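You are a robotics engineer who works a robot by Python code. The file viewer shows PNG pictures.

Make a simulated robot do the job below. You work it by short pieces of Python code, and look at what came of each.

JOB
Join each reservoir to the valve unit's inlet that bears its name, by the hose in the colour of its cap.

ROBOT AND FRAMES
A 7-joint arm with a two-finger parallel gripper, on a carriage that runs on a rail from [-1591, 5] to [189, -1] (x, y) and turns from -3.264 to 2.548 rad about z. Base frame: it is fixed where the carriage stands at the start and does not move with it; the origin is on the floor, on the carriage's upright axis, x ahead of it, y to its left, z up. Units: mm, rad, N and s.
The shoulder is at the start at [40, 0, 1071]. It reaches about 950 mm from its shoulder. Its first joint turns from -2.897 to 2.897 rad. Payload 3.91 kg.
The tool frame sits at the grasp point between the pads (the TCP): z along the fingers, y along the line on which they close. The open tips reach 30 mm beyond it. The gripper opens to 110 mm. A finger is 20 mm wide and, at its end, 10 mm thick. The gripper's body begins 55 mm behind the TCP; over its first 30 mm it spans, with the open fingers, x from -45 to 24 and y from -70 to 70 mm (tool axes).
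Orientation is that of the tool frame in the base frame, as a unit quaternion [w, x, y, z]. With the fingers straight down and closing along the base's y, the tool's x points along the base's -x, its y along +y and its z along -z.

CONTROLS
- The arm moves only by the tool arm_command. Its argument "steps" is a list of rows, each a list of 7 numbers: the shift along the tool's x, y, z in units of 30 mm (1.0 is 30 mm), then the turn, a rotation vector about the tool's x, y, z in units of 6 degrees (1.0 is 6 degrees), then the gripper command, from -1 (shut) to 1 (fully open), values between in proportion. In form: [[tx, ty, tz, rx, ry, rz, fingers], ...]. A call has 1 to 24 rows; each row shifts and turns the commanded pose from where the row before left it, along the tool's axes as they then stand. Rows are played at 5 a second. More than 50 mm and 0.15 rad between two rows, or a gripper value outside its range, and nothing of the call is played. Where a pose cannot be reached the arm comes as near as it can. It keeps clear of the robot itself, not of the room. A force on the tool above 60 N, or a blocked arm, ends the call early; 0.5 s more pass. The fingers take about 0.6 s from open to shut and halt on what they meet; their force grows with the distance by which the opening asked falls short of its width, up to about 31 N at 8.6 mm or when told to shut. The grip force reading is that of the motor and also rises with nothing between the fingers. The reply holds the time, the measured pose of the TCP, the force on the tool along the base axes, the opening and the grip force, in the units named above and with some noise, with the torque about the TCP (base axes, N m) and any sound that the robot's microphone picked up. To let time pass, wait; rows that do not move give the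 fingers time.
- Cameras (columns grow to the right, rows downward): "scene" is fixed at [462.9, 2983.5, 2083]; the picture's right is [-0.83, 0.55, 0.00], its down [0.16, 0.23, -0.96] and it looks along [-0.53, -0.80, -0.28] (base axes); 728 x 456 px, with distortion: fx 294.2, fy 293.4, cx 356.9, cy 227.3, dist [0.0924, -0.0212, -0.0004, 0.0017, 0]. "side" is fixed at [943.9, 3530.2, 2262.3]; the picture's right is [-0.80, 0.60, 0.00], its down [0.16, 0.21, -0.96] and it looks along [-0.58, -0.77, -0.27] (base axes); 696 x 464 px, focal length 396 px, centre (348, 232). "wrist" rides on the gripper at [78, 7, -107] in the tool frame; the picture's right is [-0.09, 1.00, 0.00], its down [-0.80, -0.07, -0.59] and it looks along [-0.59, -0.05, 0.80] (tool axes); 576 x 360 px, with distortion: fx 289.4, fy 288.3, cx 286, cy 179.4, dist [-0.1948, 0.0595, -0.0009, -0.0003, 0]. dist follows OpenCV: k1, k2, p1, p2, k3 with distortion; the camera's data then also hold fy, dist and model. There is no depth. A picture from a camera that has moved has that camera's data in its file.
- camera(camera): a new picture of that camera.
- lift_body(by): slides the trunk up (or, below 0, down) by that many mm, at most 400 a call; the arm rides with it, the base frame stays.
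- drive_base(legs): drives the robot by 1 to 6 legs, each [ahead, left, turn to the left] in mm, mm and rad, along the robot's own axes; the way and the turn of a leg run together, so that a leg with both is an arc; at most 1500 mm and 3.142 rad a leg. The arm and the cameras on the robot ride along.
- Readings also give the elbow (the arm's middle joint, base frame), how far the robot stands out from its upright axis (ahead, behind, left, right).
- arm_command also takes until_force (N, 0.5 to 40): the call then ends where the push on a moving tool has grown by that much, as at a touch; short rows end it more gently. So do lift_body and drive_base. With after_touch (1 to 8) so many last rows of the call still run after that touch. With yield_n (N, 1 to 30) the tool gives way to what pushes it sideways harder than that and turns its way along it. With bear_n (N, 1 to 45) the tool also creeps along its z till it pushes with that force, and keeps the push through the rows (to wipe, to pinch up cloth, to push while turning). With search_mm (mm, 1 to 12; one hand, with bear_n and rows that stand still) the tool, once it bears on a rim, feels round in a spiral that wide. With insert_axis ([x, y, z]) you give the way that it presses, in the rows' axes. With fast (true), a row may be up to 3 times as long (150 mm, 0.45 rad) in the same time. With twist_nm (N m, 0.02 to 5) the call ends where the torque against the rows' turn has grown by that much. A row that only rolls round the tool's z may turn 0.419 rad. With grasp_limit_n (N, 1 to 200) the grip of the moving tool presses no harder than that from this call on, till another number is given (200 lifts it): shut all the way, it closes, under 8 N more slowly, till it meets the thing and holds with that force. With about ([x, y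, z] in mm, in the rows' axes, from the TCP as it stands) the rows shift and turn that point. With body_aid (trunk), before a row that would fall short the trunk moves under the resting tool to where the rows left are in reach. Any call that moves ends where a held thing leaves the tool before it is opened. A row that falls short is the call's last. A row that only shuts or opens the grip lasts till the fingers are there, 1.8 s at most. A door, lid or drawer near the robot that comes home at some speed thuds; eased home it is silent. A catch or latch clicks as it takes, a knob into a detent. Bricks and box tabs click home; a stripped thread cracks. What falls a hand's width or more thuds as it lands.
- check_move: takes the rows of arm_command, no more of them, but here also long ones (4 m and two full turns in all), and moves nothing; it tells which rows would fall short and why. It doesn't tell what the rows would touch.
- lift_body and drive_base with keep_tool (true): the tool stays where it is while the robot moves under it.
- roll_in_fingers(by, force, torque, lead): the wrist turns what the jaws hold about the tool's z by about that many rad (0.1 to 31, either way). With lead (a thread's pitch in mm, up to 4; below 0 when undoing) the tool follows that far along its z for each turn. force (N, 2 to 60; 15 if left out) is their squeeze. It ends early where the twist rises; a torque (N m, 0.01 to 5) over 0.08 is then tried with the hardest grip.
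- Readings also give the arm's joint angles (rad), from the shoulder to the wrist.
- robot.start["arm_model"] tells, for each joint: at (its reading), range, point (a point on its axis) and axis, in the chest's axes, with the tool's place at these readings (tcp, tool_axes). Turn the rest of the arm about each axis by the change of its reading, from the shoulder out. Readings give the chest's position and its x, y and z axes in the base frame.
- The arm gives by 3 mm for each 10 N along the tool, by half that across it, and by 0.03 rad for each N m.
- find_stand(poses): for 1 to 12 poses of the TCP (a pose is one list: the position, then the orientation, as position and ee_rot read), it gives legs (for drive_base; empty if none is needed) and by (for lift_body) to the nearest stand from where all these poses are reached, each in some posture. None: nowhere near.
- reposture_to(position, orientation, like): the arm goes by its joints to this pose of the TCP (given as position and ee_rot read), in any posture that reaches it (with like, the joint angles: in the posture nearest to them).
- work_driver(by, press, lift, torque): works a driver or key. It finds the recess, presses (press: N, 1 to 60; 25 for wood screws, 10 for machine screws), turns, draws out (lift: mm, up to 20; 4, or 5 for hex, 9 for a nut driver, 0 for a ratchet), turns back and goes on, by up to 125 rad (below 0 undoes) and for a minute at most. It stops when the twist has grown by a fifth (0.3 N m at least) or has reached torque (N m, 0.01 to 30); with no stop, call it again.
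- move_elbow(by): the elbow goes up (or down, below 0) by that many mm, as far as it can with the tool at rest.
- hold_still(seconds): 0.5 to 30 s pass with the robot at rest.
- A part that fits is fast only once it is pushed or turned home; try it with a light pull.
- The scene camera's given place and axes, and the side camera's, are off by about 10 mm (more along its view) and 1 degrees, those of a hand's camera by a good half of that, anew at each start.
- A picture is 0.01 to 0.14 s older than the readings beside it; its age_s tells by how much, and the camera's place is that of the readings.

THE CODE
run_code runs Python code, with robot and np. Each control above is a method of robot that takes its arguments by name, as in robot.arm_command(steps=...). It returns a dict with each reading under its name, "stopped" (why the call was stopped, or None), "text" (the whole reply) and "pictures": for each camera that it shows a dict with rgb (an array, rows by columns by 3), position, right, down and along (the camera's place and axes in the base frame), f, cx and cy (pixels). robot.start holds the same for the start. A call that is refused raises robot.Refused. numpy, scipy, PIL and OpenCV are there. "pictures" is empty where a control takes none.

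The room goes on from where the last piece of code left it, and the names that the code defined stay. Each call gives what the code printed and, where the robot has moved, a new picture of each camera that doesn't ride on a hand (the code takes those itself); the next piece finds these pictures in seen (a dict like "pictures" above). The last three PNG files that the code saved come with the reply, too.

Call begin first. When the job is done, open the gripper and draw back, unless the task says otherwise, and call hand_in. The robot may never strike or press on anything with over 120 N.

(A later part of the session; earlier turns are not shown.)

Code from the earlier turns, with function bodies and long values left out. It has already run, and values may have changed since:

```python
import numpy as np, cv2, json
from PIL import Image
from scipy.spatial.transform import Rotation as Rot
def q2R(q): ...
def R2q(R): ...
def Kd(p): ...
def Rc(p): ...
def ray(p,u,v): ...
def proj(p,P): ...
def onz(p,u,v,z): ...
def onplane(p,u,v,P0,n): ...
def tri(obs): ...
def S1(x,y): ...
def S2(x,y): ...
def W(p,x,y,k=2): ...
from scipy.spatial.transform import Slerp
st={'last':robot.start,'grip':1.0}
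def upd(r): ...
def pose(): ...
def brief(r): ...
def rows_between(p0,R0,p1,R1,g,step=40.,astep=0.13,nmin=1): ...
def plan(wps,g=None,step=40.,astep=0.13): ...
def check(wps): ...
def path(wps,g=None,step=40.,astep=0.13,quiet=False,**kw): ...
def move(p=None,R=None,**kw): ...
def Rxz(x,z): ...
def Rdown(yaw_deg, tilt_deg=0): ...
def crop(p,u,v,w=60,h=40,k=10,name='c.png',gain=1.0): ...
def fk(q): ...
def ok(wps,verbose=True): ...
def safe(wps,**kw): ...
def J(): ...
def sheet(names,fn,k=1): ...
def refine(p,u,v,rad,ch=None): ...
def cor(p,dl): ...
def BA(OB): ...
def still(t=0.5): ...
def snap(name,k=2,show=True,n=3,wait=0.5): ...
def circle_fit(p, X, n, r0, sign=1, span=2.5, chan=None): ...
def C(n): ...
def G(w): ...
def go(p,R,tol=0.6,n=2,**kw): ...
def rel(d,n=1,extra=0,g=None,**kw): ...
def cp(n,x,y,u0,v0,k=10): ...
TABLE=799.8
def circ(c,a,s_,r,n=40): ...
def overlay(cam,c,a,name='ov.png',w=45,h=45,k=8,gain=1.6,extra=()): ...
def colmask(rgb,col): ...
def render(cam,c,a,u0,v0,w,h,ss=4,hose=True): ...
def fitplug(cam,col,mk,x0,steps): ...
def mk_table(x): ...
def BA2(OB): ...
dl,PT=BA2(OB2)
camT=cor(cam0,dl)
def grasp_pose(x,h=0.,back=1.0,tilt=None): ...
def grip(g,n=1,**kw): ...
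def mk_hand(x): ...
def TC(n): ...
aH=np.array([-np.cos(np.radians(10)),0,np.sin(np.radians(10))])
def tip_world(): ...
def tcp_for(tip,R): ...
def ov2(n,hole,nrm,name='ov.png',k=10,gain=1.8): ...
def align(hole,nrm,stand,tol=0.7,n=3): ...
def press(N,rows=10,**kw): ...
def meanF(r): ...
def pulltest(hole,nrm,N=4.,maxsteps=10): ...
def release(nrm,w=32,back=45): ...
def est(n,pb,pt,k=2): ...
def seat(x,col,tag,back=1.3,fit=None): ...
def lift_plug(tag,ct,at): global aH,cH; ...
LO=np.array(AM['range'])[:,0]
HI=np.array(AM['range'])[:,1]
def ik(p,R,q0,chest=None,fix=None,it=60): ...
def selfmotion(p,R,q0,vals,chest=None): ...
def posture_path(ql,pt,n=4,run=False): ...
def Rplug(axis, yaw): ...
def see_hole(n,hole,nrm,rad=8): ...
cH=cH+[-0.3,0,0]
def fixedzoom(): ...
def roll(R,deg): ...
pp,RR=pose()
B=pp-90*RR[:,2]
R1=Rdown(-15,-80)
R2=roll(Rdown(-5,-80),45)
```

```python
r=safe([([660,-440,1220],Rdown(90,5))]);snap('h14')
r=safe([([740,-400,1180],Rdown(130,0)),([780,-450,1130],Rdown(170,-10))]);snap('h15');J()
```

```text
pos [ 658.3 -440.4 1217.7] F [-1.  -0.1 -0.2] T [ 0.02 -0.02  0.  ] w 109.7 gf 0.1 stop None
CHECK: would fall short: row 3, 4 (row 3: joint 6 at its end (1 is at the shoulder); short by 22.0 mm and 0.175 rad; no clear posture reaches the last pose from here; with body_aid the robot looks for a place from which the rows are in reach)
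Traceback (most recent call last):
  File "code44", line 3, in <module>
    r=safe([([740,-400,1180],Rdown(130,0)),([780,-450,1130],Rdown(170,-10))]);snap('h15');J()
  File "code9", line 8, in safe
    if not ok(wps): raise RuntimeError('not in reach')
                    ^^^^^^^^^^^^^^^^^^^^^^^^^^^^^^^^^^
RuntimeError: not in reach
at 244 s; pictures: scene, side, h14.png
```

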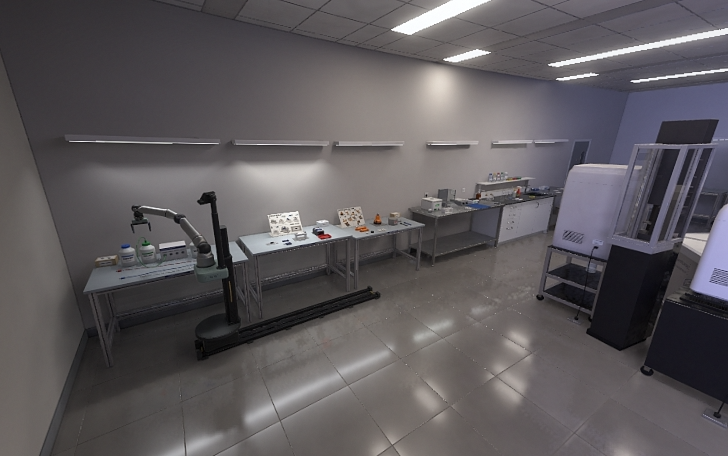

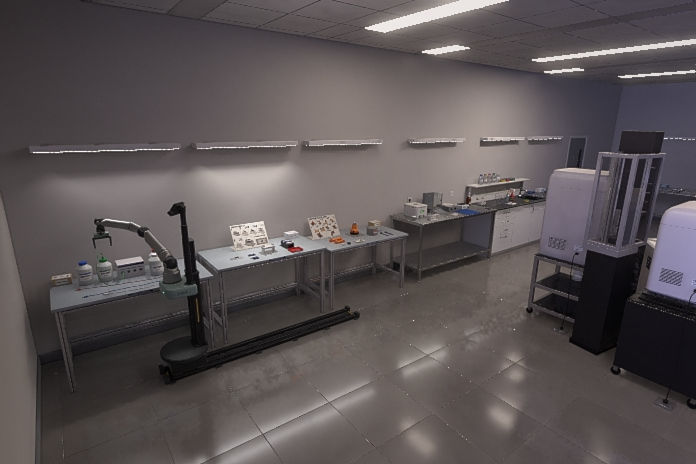

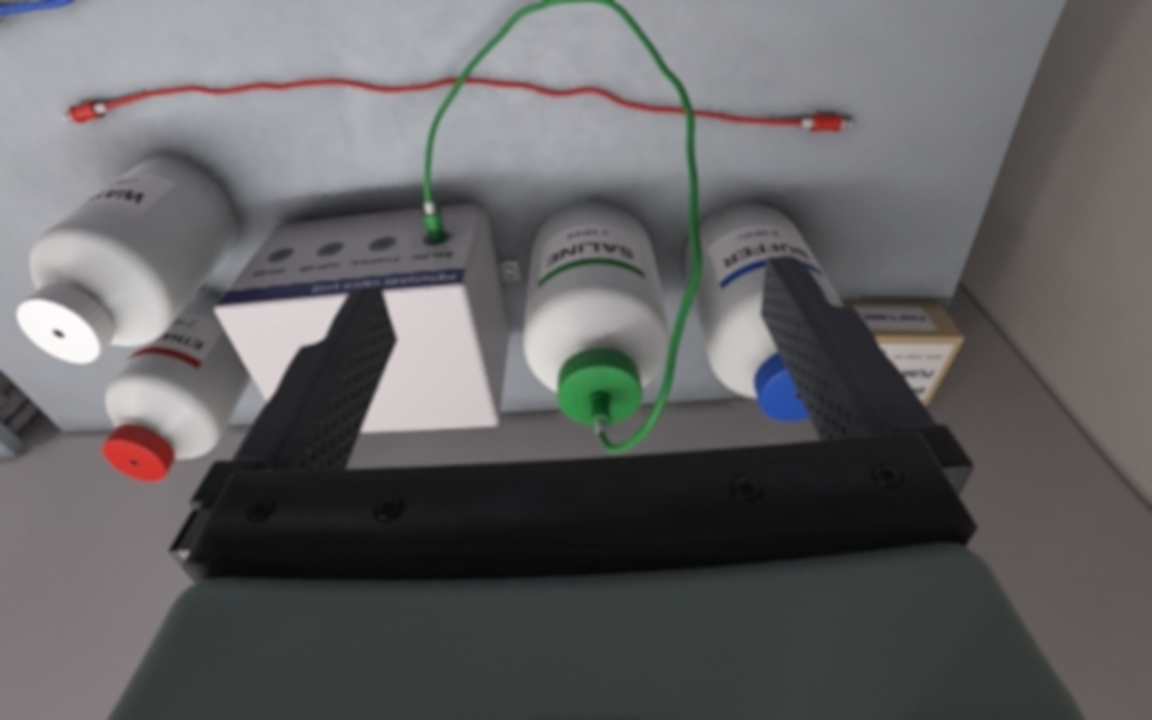

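```python
for nm,x,y in [('railFL',235,475),('railFR',920,433),('railTL',185,568),('railTR',976,527),('carL',207,463),('carR',945,426),('gL',195,590),('gR',965,545),('gL2',108,719),('gR2',1087,719)]:
    _,u,v=W(camT,x,y);print(nm,'z=-55',onplane(camT,u,v,[0,0,-55],[0,0,1]).round(0),'x=24',onplane(camT,u,v,[24,0,0],[1,0,0]).round(0))
def raddist(n,x,y,ax):
    o,r=ray(*W(C(n),x,y));t=((ax[:2]-o[:2])@r[:2])/(r[:2]@r[:2]);X=o+t*r;return round(np.linalg.norm(X[:2]-ax[:2]),1),round(X[2])
for x,y in [(262,140),(265,250),(265,350),(260,440),(235,500),(190,550)]: print('o5',raddist('o5',x,y,PT['cW']))
for x,y in [(128,110),(110,220),(97,340),(105,380),(135,410),(160,430),(150,460),(338,140),(334,300)]: print('o4',raddist('o4',x,y,PT['cW']))
print(est('h13',(225,298),(190,304)),est('h14',(102,108),(66,115)),est('h14',(805,123),(853,122)))
print(est('h13',(895,120),(946,117)),est('h13',(163,222),(127,229)),est('h13',(725,68),(785,69)))
```

```text
railFL z=-55 [ 22. -54. -55.] x=24 [ 24. -52. -57.]
railFR z=-55 [ 22.  55. -55.] x=24 [ 24.  53. -57.]
railTL z=-55 [ -6. -80. -55.] x=24 [ 24. -51. -75.]
railTR z=-55 [ -5.  76. -55.] x=24 [ 24.  53. -75.]
carL z=-55 [ 25. -58. -55.] x=24 [ 24. -58. -54.]
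carR z=-55 [ 23.  59. -55.] x=24 [ 24.  58. -56.]
gL z=-55 [-14. -83. -55.] x=24 [ 24. -48. -78.]
gR z=-55 [-11.  76. -55.] x=24 [ 24.  50. -77.]
gL2 z=-55 [ -95. -163.  -55.] x=24 [ 24. -50. -94.]
gR2 z=-55 [-126.  164.  -55.] x=24 [ 24.  51. -97.]
o5 (np.float64(54.8), 792)
o5 (np.float64(60.4), 851)
o5 (np.float64(62.2), 899)
o5 (np.float64(60.3), 941)
o5 (np.float64(49.1), 967)
o5 (np.float64(29.7), 988)
o4 (np.float64(70.7), 809)
o4 (np.float64(67.7), 878)
o4 (np.float64(64.1), 945)
o4 (np.float64(58.0), 965)
o4 (np.float64(42.4), 979)
o4 (np.float64(29.4), 989)
o4 (np.float64(33.1), 1005)
o4 (np.float64(54.3), 794)
o4 (np.float64(60.5), 907)
(array([ 209.287, -441.279,  808.3  ]), array([ 167.09 , -443.616,  808.3  ])) (array([ 208.793, -441.668,  808.3  ]), array([ 167.148, -442.54 ,  808.3  ])) (array([ 866.975, -531.163,  808.3  ]), array([ 913.933, -531.104,  808.3  ]))
(array([ 831.443, -324.928,  808.3  ]), array([ 879.354, -322.364,  808.3  ])) (array([ 169.299, -359.293,  808.3  ]), array([ 126.474, -360.8  ,  808.3  ])) (array([ 682.537, -281.475,  808.3  ]), array([ 731.794, -283.297,  808.3  ]))
at 244 s; pictures: none, as the robot has not moved
```

```python
print('table corner',onz(*W(C('o2'),183,423),TABLE),onz(*W(C('o1'),0,125),TABLE),onz(*W(C('o1'),0,45),TABLE))
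safe([([500,-340,1180],Rdown(70,0)),([200,-380,1120],Rdown(15,10)),([190,-410,900],Rdown(8,10))],g=G(34));J()
snap('r1')
xr,e=fitplug(C('r1'),'r',mk_table,[186,-442,182],[3,3,6]);print(xr,e)
```

```text
table corner [-202.637 -891.948  799.8  ] [-203.623 -272.981  799.8  ] [-143.223 -200.747  799.8  ]
pos [ 189.1 -411.5  900.4] F [-0.3 -0.7 -0.8] T [0.   0.03 0.01] w 33.7 gf 0.0 stop None
q [1.588, 0.445, 0.038, 2.185, -0.387, 0.527, 1.782] elbow [216.5, -198.2, 1398.6] chest [178.1, -1.0, 1070.9]
[ 188.905 -443.82   184.694] 0.029001831979675992
at 250 s; pictures: scene, side, r1.png
```

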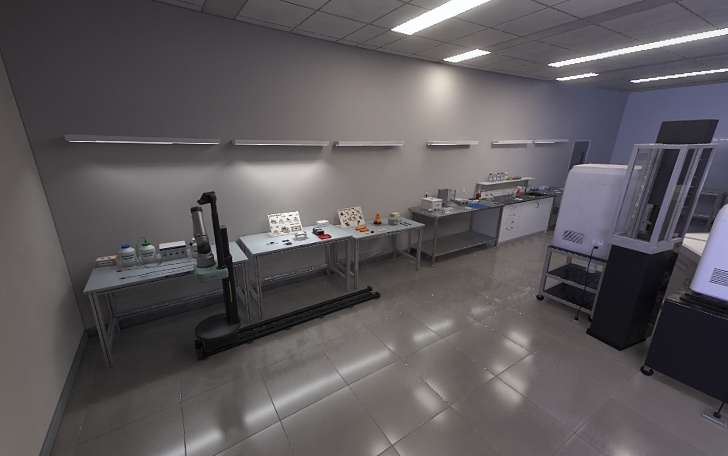

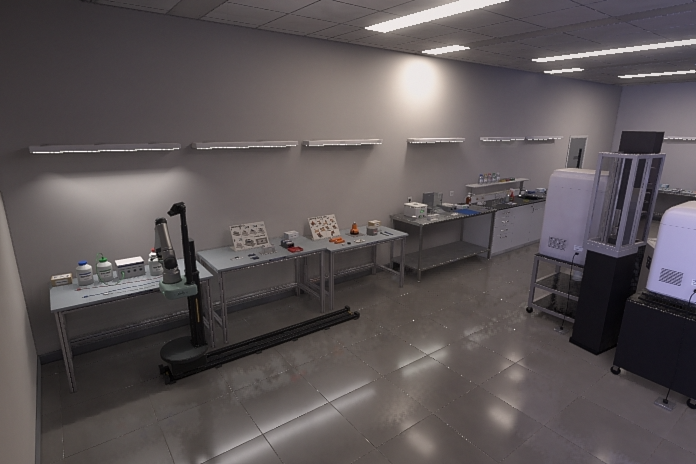

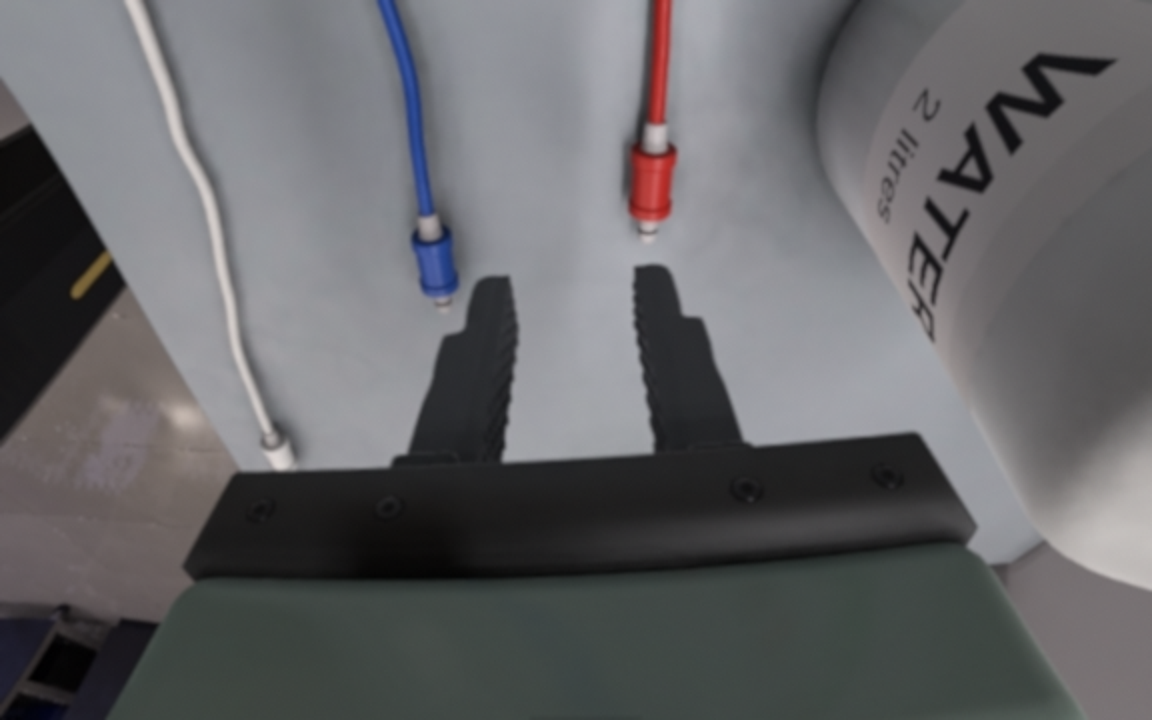

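```python
xx=xr+[0,3,5]
pg,Rg=grasp_pose(xx,0,1.0)
r=path([(pg+[0,0,25],Rg)],step=6,until_force=3);assert not r['stopped']
still();r=path([(pg+[0,0,3],Rg)],step=5,until_force=3);assert not r['stopped']
r=grip(st['grip'],7,bear_n=3);brief(r);snap('r2',show=False)
x,e=fitplug(C('r2'),'r',mk_table,xr,[1,1,3]);pp,RR=pose();c,a=mk_table(x);ct=RR.T@(c-pp);at=RR.T@a;print(ct,at)
assert pp[2]<832.5 and abs(ct[0])<3
lift_plug('r2',ct,at)
```

```text
pos [ 195.  -436.3  855.9] F [-0.8 -0.1 -0.4] T [-0.02  0.01 -0.02] w 33.7 gf 0.2 stop None
pos [ 194.8 -440.   835. ] F [0.9 0.2 0.5] T [0.02 0.03 0.04] w 33.7 gf 0.1 stop None
pos [ 194.8 -439.9  831.3] F [-0.7 -0.1  1.8] T [0.06 0.   0.03] w 33.9 gf 0.6 stop None
   > mean force: [-0.02, 0.44, 1.53]
[-1.42   3.34  23.605] [-0.981 -0.089  0.173]
pos [ 194.9 -439.8  831.3] F [0.9 1.6 2.9] T [ 0.03 -0.03 -0.06] w 14.8 gf 30.7 stop None
   > mean force: [0.97, 1.55, 3.59]
pos [ 195.  -441.4  863.5] F [-0.4  0.1 -0.3] T [-0.04 -0.06  0.  ] w 14.8 gf 31.4 stop None
   > mean force: [-0.14, -0.24, -0.25]
crop origin 249 127
at 261 s; pictures: scene, side, ov.png
```

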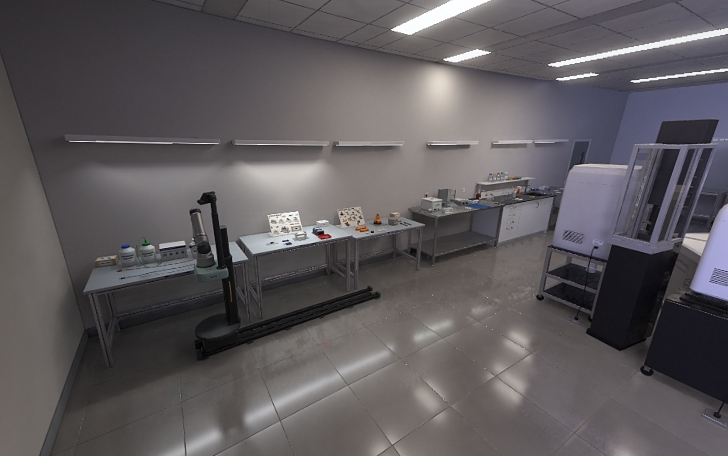

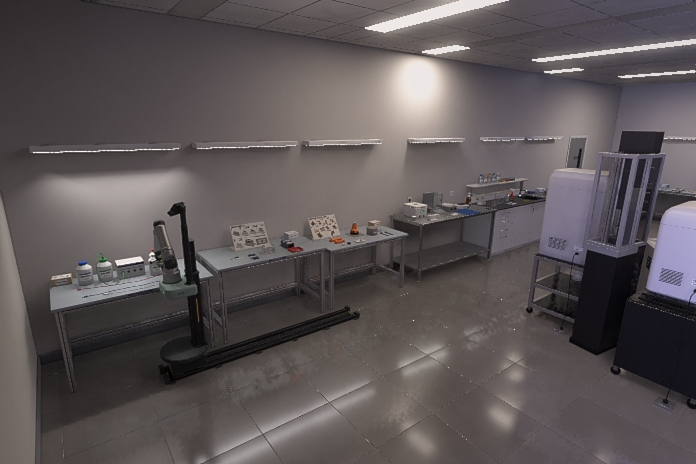

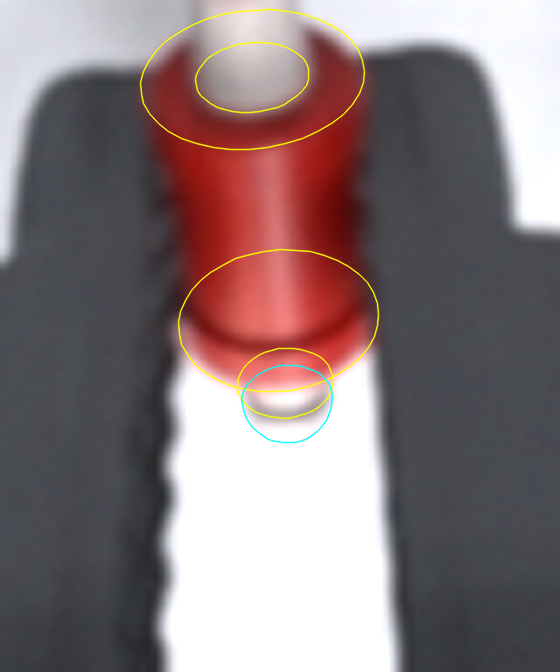

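```python
r=safe([([100,-430,870],Rdown(5,10)),([-140,-430,900],Rdown(0,10))],step=20,until_force=8);J()
r=safe([([-160,-440,1070],Rdown(10,0))],step=20,until_force=8);J()
fixedzoom()
```

```text
pos [-141.7 -429.2  900.7] F [-0.4  0.6 -1.1] T [ 0.02 -0.01  0.02] w 14.7 gf 31.2 stop None
q [2.262, 0.675, 0.059, 1.731, -0.293, 0.651, 1.145] elbow [49.6, -208.9, 1342.7] chest [178.1, -1.3, 1071.1]
pos [-155.8 -442.5 1070.8] F [ 0.4  0.1 -0.7] T [-0.04  0.03 -0.02] w 14.7 gf 31.1 stop None
q [2.288, 0.548, 0.017, 1.41, -0.009, 1.18, 0.7] elbow [68.7, -178.5, 1375.8] chest [178.9, -0.8, 1070.6]
at 282 s; pictures: scene, side, s1.png
```

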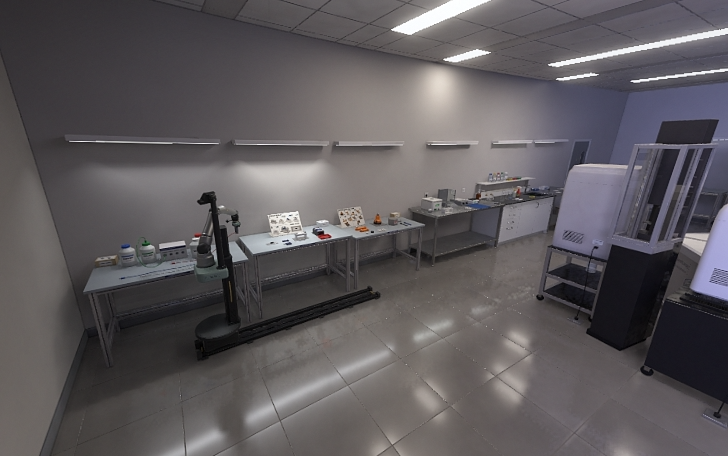

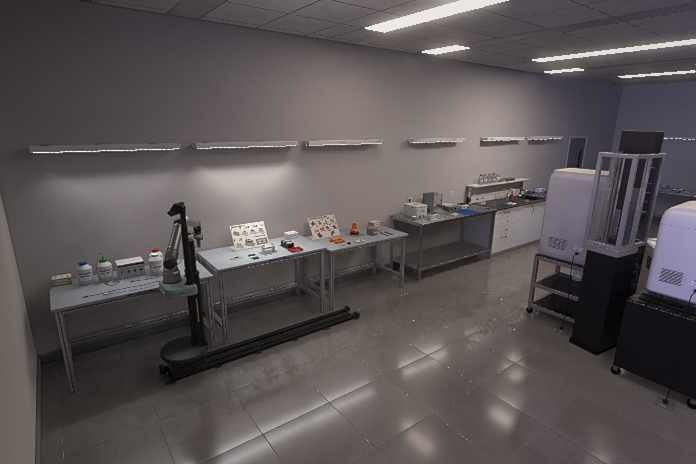

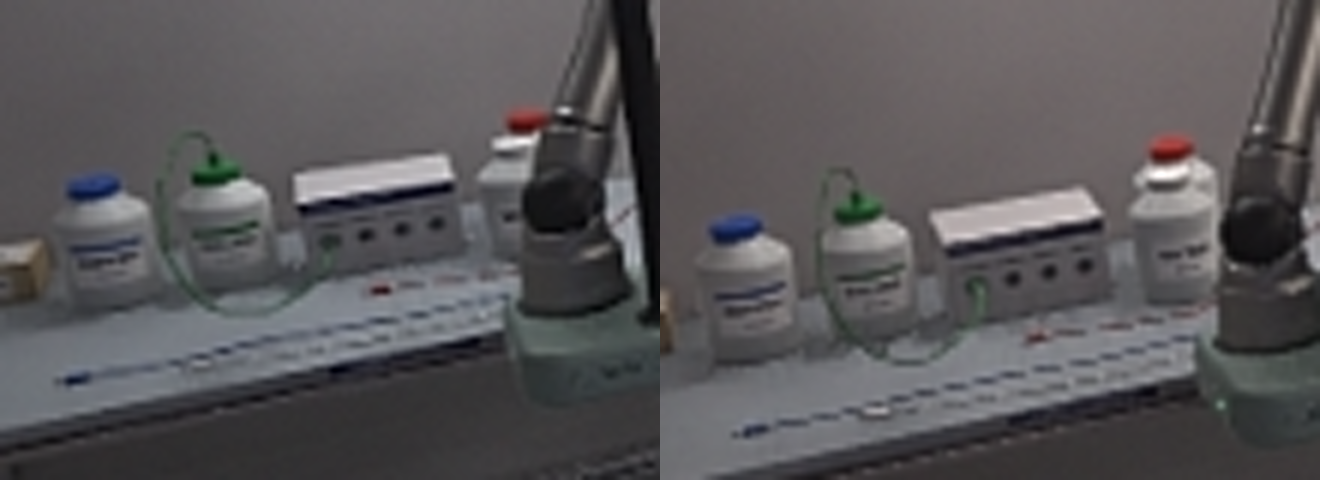

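```python
r=safe([([-160,-450,1110],Rdown(15,0))],step=20,until_force=8)
r=safe([([-140,-530,950],Rdown(35,10)),([-120,-590,850],Rdown(50,10))],step=20,astep=0.06);J()
r=path([([-120,-590,828],Rdown(50,10))],step=2,until_force=3)
grip(G(34),3);still();snap('r3',show=False,wait=0)
r=rel([0,0,60],4);brief(r)
safe([([0,-450,1150],Rdown(70,0)),([200,-380,1200],Rdown(90,-5))],g=1);snap('r4')
```

```text
pos [-161.6 -447.8 1110.4] F [ 0.3 -0.9 -0.1] T [0.   0.01 0.01] w 14.7 gf 31.4 stop None
pos [-120.  -587.2  849.5] F [ 0.6  0.7 -0.1] T [-0.02  0.01 -0.01] w 14.7 gf 30.8 stop None
q [2.155, 0.997, 0.127, 1.258, -0.209, 0.728, 0.321] elbow [33.7, -289.6, 1247.1] chest [178.6, -0.2, 1072.8]
pos [-120.3 -594.2  830.6] F [-0.3  0.1  0.7] T [-0.02  0.03 -0.01] w 14.7 gf 30.8 stop stopped in row 11: the force on the tool changed by as much as was asked; the commanded pose now lies on the row's line, as far along as the tool got
pos [-119.  -593.3  891.6] F [-0.5 -0.2  0.7] T [0. 0. 0.] w 33.6 gf 0.2 stop None
pos [ 201.4 -380.6 1202.9] F [-0.6  0.4  0.7] T [ 0.   -0.06  0.  ] w 109.7 gf 0.0 stop None
at 297 s; pictures: scene, side, r4.png
```

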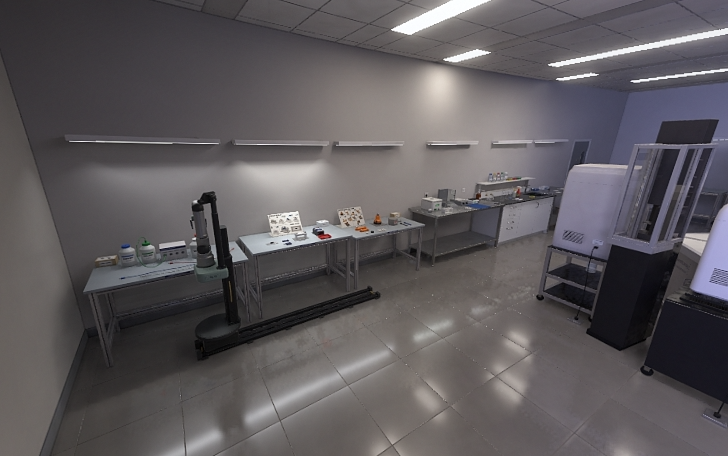

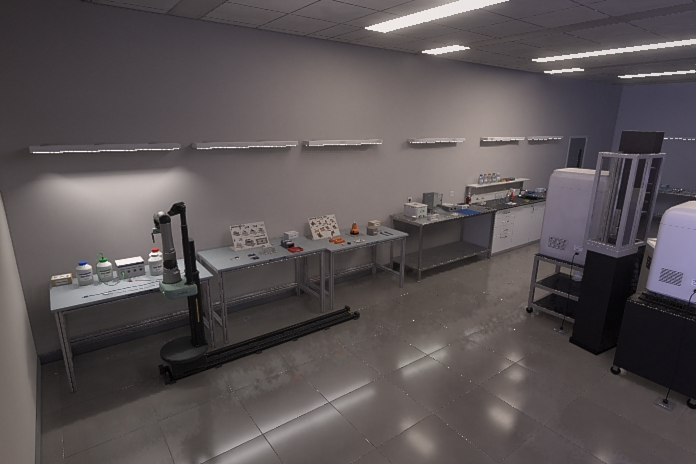

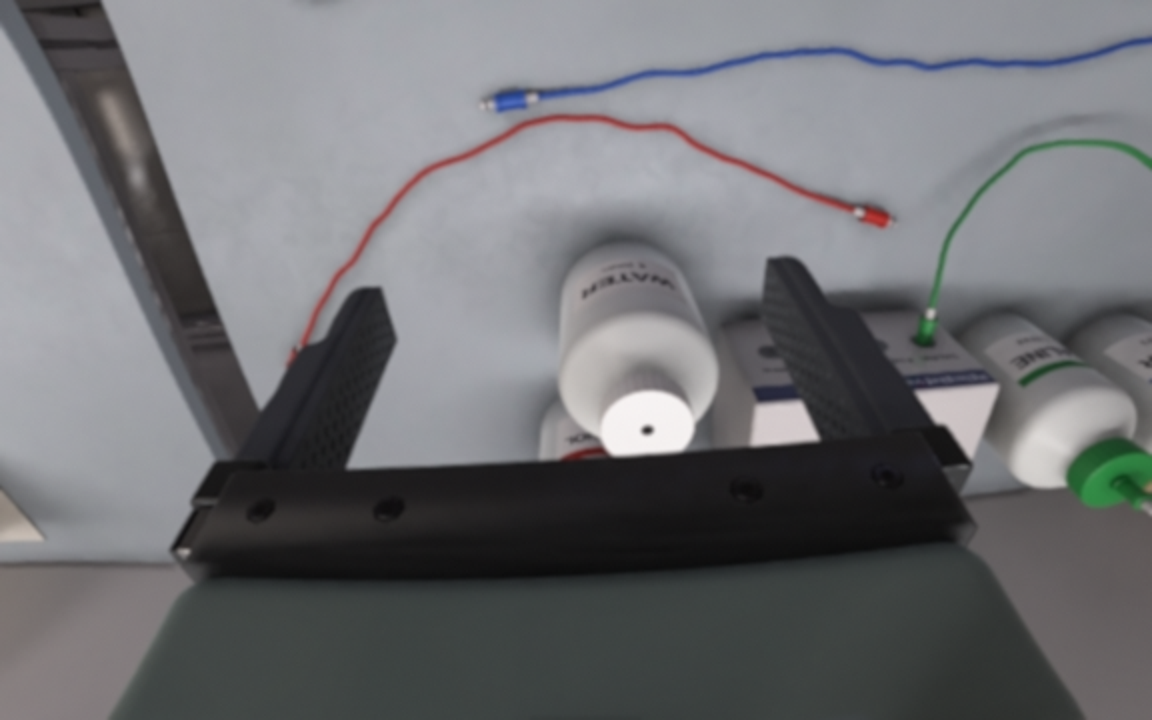

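```python
def x_from(n,pb,pt):
    A,B=est(n,pb,pt);d=B-A;c=A+d*(20/46.);return np.array([c[0],c[1],np.degrees(np.arctan2(d[1],d[0]))])
xr=x_from('r4',(857,212),(896,221));print(xr)
pg,Rg=grasp_pose(xr,70)
safe([([440,-420,1100],Rdown(130,10)),(pg,Rg)],g=G(32));snap('r5')
xr,e=fitplug(C('r5'),'r',mk_table,xr,[4,4,8]);print(xr,e)
xr,ct,at=seat(xr,'r','r6')
```

```text
[ 481.748 -482.739  -13.824]
pos [ 472.4 -482.6  897.5] F [0.5 0.2 0.3] T [-0.03 -0.02 -0.04] w 32.1 gf 0.1 stop None
[ 482.907 -485.584  -18.864] 0.037213268756098886
hover fit [ 482.641 -485.51   -18.725] 0.038
pos [ 477.8 -483.1  830.4] F [ 0.3 -0.2  2.9] T [ 0.04 -0.03  0.03] w 32.1 gf 0.1 stop None
   > mean force: [-0.09, 0.06, 2.55]
fit [ 482.413 -484.248  -18.358] 0.041 in tool [-0.822  0.435 22.586] [-0.985  0.008  0.174] corner z 799.1182139755057
at 307 s; pictures: scene, side, r5.png, ov.png
```

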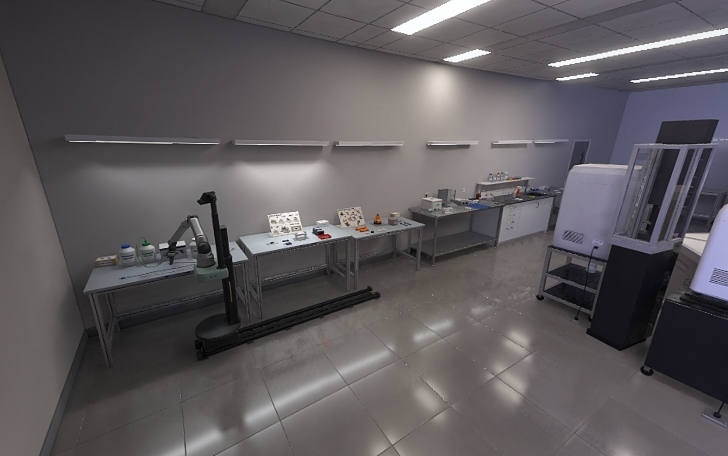

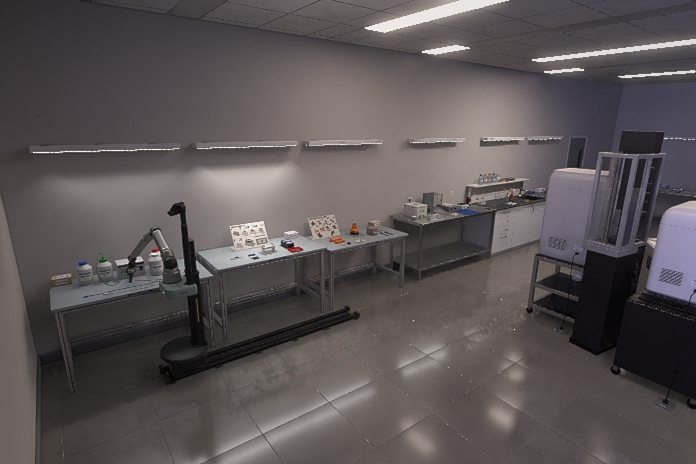

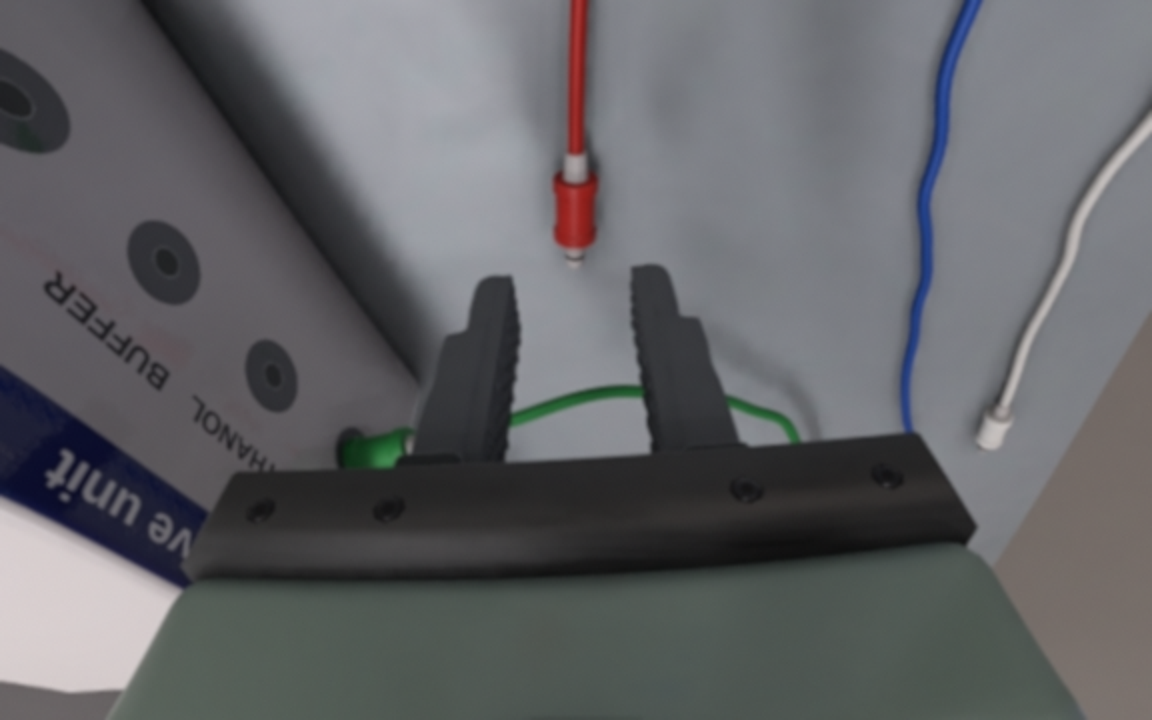

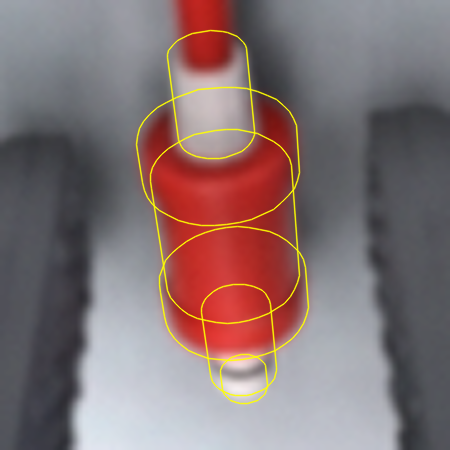

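```python
lift_plug('r6',ct,at)
Ri=Rdown(90,np.degrees(np.arcsin(aH[2])))
safe([([470,-480,893],Rdown(140,10)),(tcp_for(PT['iE']+[0,50,0],Ri),Ri)],step=15,astep=0.07)
go(tcp_for(PT['iE']+[0,14,0],Ri),Ri,step=8,until_force=5,n=1);J()
snap('r7');print('tip-hole',tip_world()-PT['iE']);ov2('r7',PT['iE'],[0,1,0],k=8)
```

```text
pos [ 477.8 -482.6  830.4] F [-1.1  1.   3. ] T [ 0.04  0.02 -0.03] w 14.9 gf 31.0 stop None
   > mean force: [-0.54, 0.92, 2.8]
pos [ 479.3 -482.5  863.6] F [-0.7 -0.5 -0.9] T [ 0.02 -0.01  0.01] w 14.8 gf 30.7 stop None
   > mean force: [0.06, 0.17, -0.09]
crop origin 249 127
pos [ 471.7 -510.8  892.1] F [-0.3 -0.2  0. ] T [-0.04  0.01  0.01] w 14.8 gf 31.2 stop None
q [1.227, 0.757, 0.173, 1.607, -0.321, 0.646, 0.707] elbow [320.6, -269.7, 1318.9] chest [178.6, -0.9, 1070.1]
tip-hole [-0.177 14.842 -0.324]
crop origin 249 127
at 319 s; pictures: scene, side, r7.png, ov.png
```

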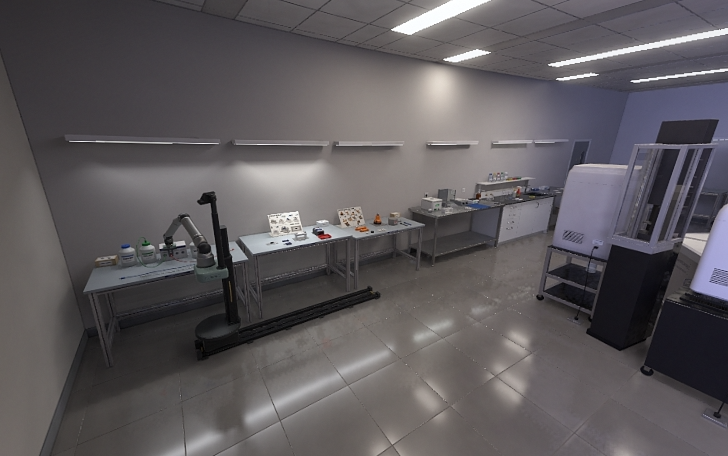

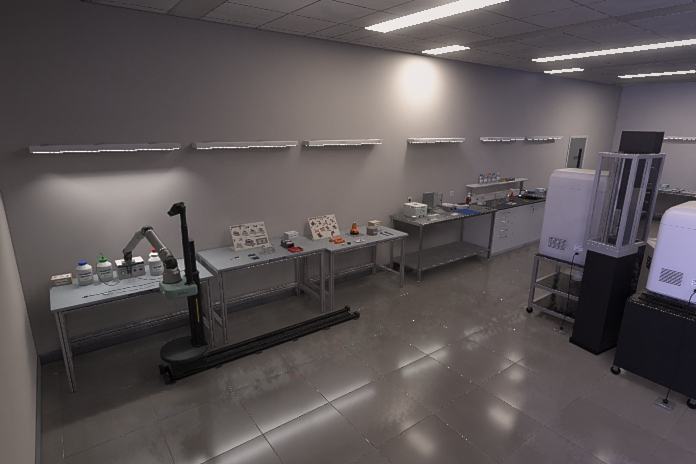

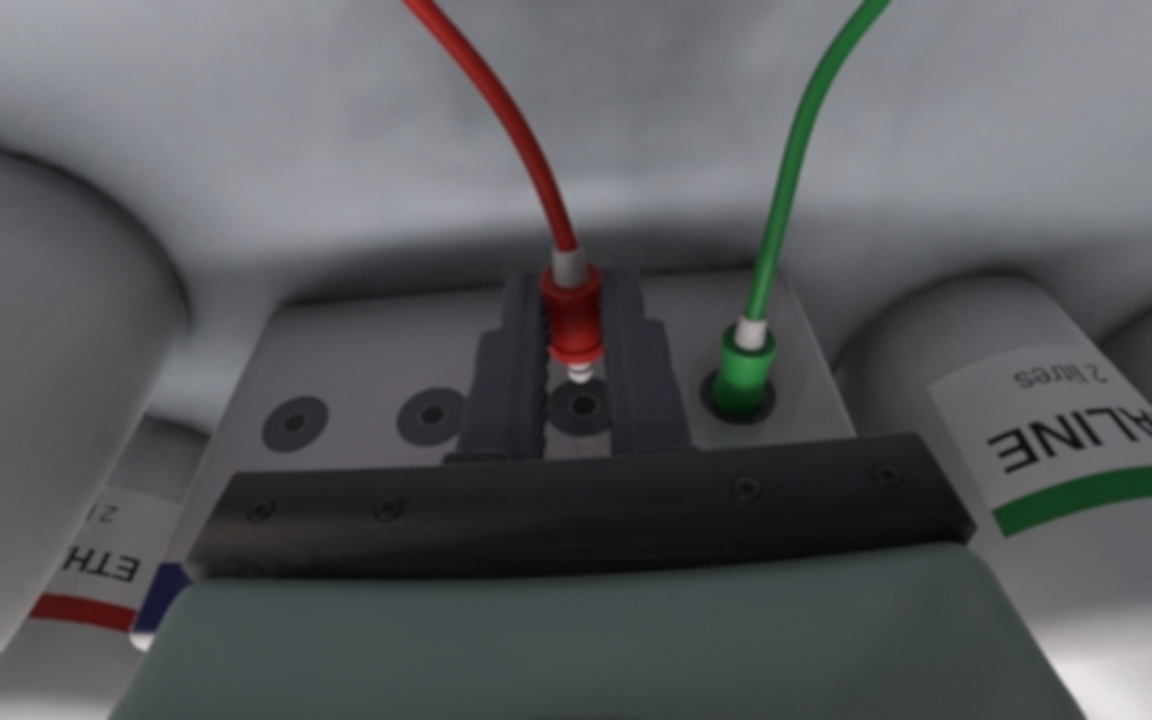

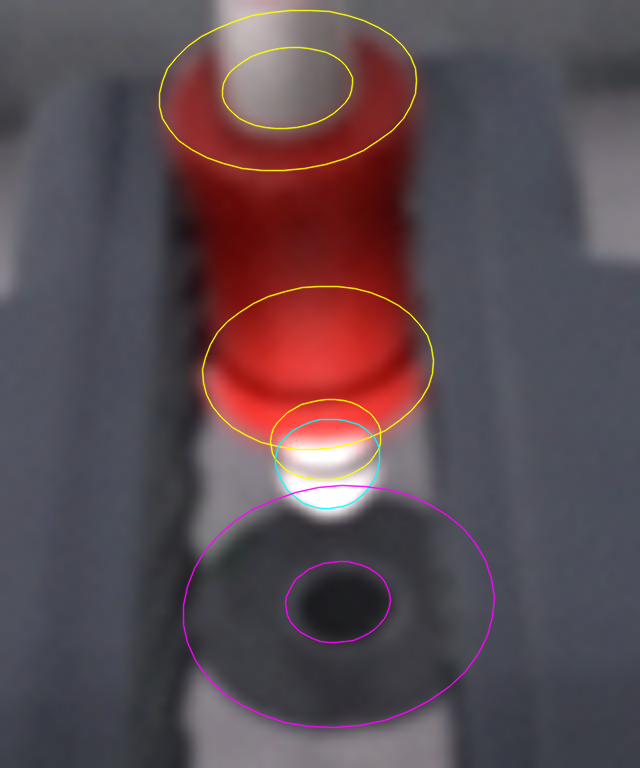

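```python
cH=cH+[-0.5,0,-0.3]
def pulltest(hole,nrm,N=4.,maxsteps=16):
    nrm=np.array(nrm,float);log=[]
    for i in range(maxsteps):
        f=meanF(still())@nrm;d=(tip_world()-hole)@nrm;log.append((round(float(f),1),round(float(d),1)))
        if f<-N or d>-9: break
        r=rel(nrm*(2.0 if f>8 else 1.0),n=2)
        if 'heard' in r['text']: print([l for l in r['text'].split('\n') if 'heard' in l])
    print('pull (force, depth):',log);return f<-N and d<-12
def insert(hole,nrm):
    nrm=np.array(nrm,float)
    align(hole,nrm,5)
    r=rel(-nrm*16,n=12,until_force=5);brief(r);still();d=tip_world()-hole;print('touch: tip-hole',d)
    if d@nrm>-5:
        r=press(15,10,search_mm=4);brief(r);print('search: tip-hole',tip_world()-hole)
        if (tip_world()-hole)@nrm>-5: return False
    r=press(15,12,yield_n=3);brief(r);d=tip_world()-hole;print('press: tip-hole',d)
    return d@nrm<-12
hE=see_hole('r7',PT['iE'],[0,1,0],7)
if insert(hE,[0,1,0]): print(pulltest(hE,[0,1,0]))
snap('r8',show=False);ov2('r8',hE,[0,1,0],k=5)
```

```text
hole seen - expected [0.499 0.    0.63 ]
tip-hole [ 0.52   3.903 -0.271]
pos [ 472.7 -565.1  893.7] F [-0.5 -1.6 -0.6] T [-0.05  0.02 -0.02] w 14.8 gf 31.5 stop stopped in row 10: the force on the tool changed by as much as was asked; the commanded pose now lies on the row's line, as far along as the tool got
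touch: tip-hole [-1.083 -6.302  0.594]
pos [ 474.4 -573.7  893.2] F [-2.1 15.   2. ] T [ 0.23  0.09 -0.05] w 14.8 gf 30.9 stop None
   > mean force: [-3.31, 9.53, 0.93]
   > heard: snap
press: tip-hole [  0.455 -14.422  -0.476]
pull (force, depth): [(14.5, -14.5), (11.6, -14.5), (6.5, -14.5), (2.6, -14.5), (0.2, -14.5), (-1.4, -14.5), (-4.7, -14.4)]
True
crop origin 249 128
at 334 s; pictures: scene, side, ov.png
```

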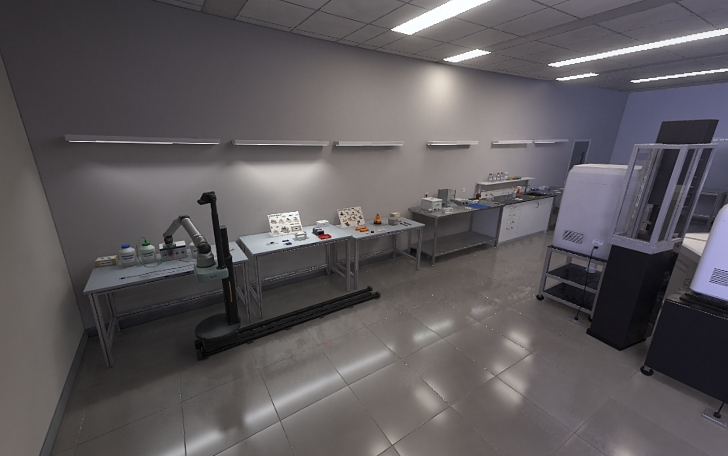

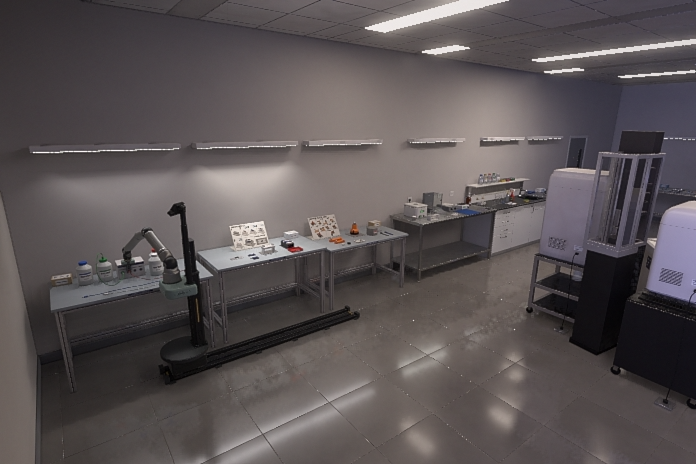

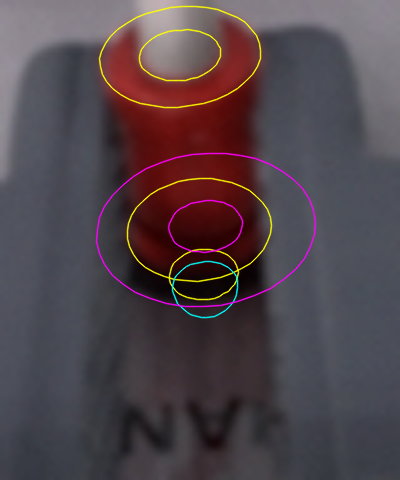

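```python
release([0,1,0],w=30)
safe([([470,-500,980],Rdown(90,12)),([440,-360,1120],Rdown(90,0))])
safe([([430,-330,1190],Rdown(90,-8))],g=1);snap('r9')
```

```text
pos [ 472.5 -573.2  893.5] F [ 0.1 -0.2 -0.8] T [0.02 0.   0.01] w 30.1 gf 0.1 stop None
   > mean force: [0.15, -0.04, -0.17]
pos [ 472.6 -557.8  938.5] F [0.  0.3 0.1] T [ 0.01  0.01 -0.01] w 30.1 gf 0.0 stop None
pos [ 439.8 -362.  1120.5] F [-0.7  1.  -0.6] T [-0.01 -0.02  0.01] w 30.1 gf 0.0 stop None
pos [ 430.8 -329.9 1188.9] F [0.3 0.7 0.1] T [-0.02 -0.01 -0.03] w 109.8 gf 0.1 stop None
at 342 s; pictures: scene, side, r9.png
```

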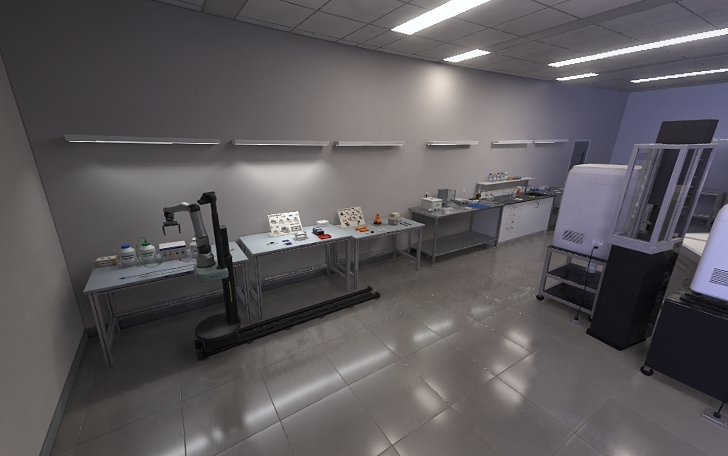

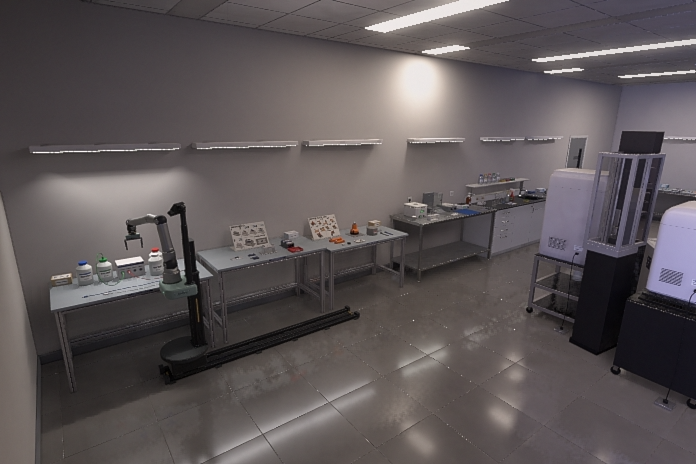

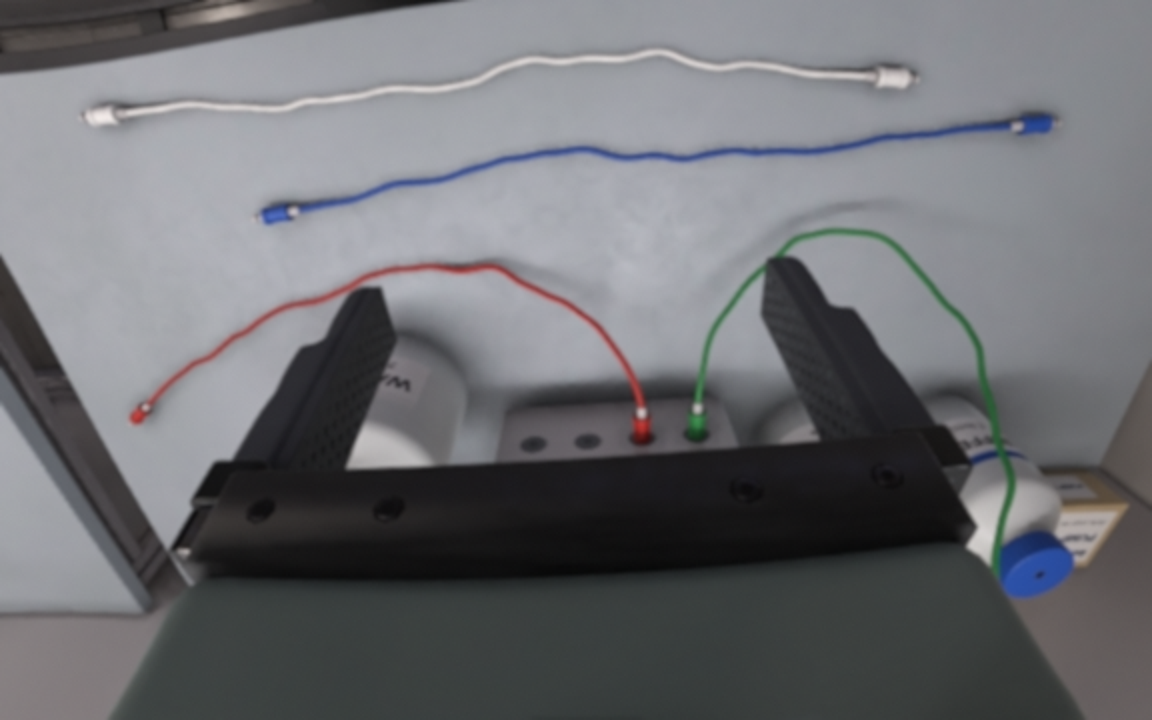

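```python
def simpath(wps,q0,p0,R0,chest=None,q3=None,show=1):
    q=np.array(q0,float);ch=np.array(st['last']['chest position'] if chest is None else chest,float)
    for p1,R1 in wps:
        p1=np.array(p1,float);sl=Slerp([0,1],Rot.from_matrix([R0,R1]));worst=0;bad=False
        for t in np.linspace(0,1,13)[1:]:
            if q3 is not None: q[2]+=np.clip(q3-q[2],-.1,.1)
            q,e=ik(p0+(p1-p0)*t,sl(t).as_matrix(),q,ch,fix=2 if q3 is not None else None);worst=max(worst,e);bad|=not((q>LO)&(q<HI)).all()
        print(p1.round(0),q.round(2),round(worst,4),'lim' if bad else 'ok',(fk(q)[2][3]+ch).round(0));p0,R0=p1,R1
    return q
cB=PT['cB']+[0,0,3]
pg,Rg=grasp_pose([856,-322,3],0)
q0,e=ik(pg,Rg,[0.8,1.1,0.3,0.9,-0.3,1.0,-0.8],fix=2);print(q0,e)
for yaw in (290,280):
  for q3 in (-0.5,0.2):
    Rb=Rdown(yaw,-80);print(yaw,q3)
    simpath([([830,-340,950],Rdown(200,0)),([790,-380,1030],Rdown(250,-30)),([800,-500,1090],Rdown(yaw,-70)),(tcp_for(cB+[0,0,50],Rb),Rb),(tcp_for(cB+[0,0,-14],Rb),Rb)],q0,pg,Rg,chest=[186,-1,1071],q3=q3)
```

```text
[ 0.64   1.138  0.3    1.038 -0.235  0.848 -0.439] 1.245383875451548e-08
290 -0.5
[ 830. -340.  950.] [ 0.3   1.05 -0.5   0.91  0.45  1.27 -1.06] 0.0 ok [ 551. -122. 1230.]
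[ 790. -380. 1030.] [ 0.2   0.9  -0.5   1.06 -0.14  1.16 -1.68] 0.0 ok [ 534.  -81. 1281.]
[ 800. -500. 1090.] [ 0.24  0.78 -0.5   1.44 -1.59  0.4  -0.98] 0.0 ok [ 504.  -88. 1318.]
[ 815. -658. 1095.] [ 0.53  1.1  -0.5   0.88 -1.55  0.32 -1.05] 0.0 ok [ 522. -196. 1213.]
[ 815. -658. 1031.] [ 0.53  1.19 -0.5   0.9  -1.77  0.35 -0.78] 0.0 ok [ 532. -200. 1182.]
290 0.2
[ 830. -340.  950.] [ 0.6   1.01  0.2   0.91 -0.18  1.23 -0.78] 0.0 ok [ 513. -187. 1240.]
[ 790. -380. 1030.] [ 0.54  0.86  0.2   1.06 -0.71  1.28 -1.4 ] 0.0 ok [ 497. -155. 1291.]
[ 800. -500. 1090.] [ 0.69  0.73  0.2   1.44 -1.87  0.72 -1.07] 0.0 ok [ 448. -174. 1329.]
[ 815. -658. 1095.] [ 0.81  1.07  0.2   0.88 -2.    0.58 -1.18] 0.0 ok [ 472. -251. 1223.]
[ 815. -658. 1031.] [ 0.82  1.15  0.2   0.9  -2.15  0.62 -1.01] 0.0 ok [ 479. -259. 1193.]
280 -0.5
[ 830. -340.  950.] [ 0.3   1.05 -0.5   0.91  0.45  1.27 -1.06] 0.0 ok [ 551. -122. 1230.]
[ 790. -380. 1030.] [ 0.2   0.9  -0.5   1.06 -0.14  1.16 -1.68] 0.0 ok [ 534.  -81. 1281.]
[ 800. -500. 1090.] [ 0.22  0.84 -0.5   1.33 -1.27  0.58 -1.2 ] 0.0 ok [ 519.  -86. 1300.]
[ 819. -657. 1095.] [ 0.53  1.2  -0.5   0.67 -1.13  0.55 -1.42] 0.0 ok [ 532. -202. 1178.]
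[ 819. -657. 1031.] [ 0.53  1.28 -0.5   0.7  -1.27  0.54 -1.23] 0.0 ok [ 540. -204. 1149.]
280 0.2
[ 830. -340.  950.] [ 0.6   1.01  0.2   0.91 -0.18  1.23 -0.78] 0.0 ok [ 513. -187. 1240.]
[ 790. -380. 1030.] [ 0.54  0.86  0.2   1.06 -0.71  1.28 -1.4 ] 0.0 ok [ 497. -155. 1291.]
[ 800. -500. 1090.] [ 0.64  0.79  0.2   1.33 -1.7   0.9  -1.16] 0.0 ok [ 468. -172. 1312.]
[ 819. -657. 1095.] [ 0.75  1.17  0.2   0.67 -1.78  0.76 -1.38] 0.0 ok [ 497. -244. 1186.]
[ 819. -657. 1031.] [ 0.75  1.24  0.2   0.7  -1.89  0.77 -1.24] 0.0 ok [ 502. -250. 1158.]
at 342 s; pictures: none, as the robot has not moved
```

```python
xb=x_from('r9',(294,211),(255,218));print(xb)
pg,Rg=grasp_pose(xb,60)
safe([([250,-360,1120],Rdown(40,5)),([160,-360,1000],Rg),(pg,Rg)],g=G(32));snap('b1',show=False)
xb,e=fitplug(C('b1'),'b',mk_table,xb,[4,4,8]);print(xb,e)
xb,ct,at=seat(xb,'b','b2');J()
```

```text
[ 148.191 -360.18  -177.97 ]
pos [ 156.5 -360.3  892.7] F [-0.3  0.3 -0.7] T [-0.02  0.01  0.02] w 32.4 gf 0.1 stop None
[ 147.82  -360.419 -177.03 ] 0.03513024767004165
hover fit [ 147.634 -360.863 -177.06 ] 0.048
pos [ 150.  -362.   830.7] F [-0.2 -1.1  3.2] T [-0.03 -0.01 -0.01] w 32.5 gf 0.0 stop None
   > mean force: [0.1, 0.0, 0.37]
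fit [ 149.772 -361.256 -177.048] 0.049 in tool [ 3.698 -0.743 22.094] [-0.985 -0.001  0.173] corner z 799.420639030657
pos [ 154.1 -363.2  832. ] F [-0.9 -0.4  4. ] T [0.   0.01 0.02] w 32.5 gf 0.1 stop None
   > mean force: [0.06, 0.19, 0.69]
fit [ 147.461 -359.437 -177.181] 0.051 in tool [-2.228 -4.091 24.459] [-0.985 -0.003  0.173] corner z 800.7206390306569
pos [ 152.7 -358.5  831.2] F [ 0.6 -0.3  3.9] T [-0.02 -0.01  0.  ] w 32.2 gf 0.0 stop None
   > mean force: [-0.09, -0.29, 0.95]
fit [ 149.583 -360.456 -177.178] 0.048 in tool [ 0.804  1.803 23.11 ] [-0.985 -0.003  0.173] corner z 799.920639030657
q [1.527, 0.562, -0.141, 2.339, -0.424, 0.243, 1.854] elbow [224.4, -234.2, 1374.3] chest [178.0, -0.6, 1069.1]
at 360 s; pictures: scene, side, ov.png
```

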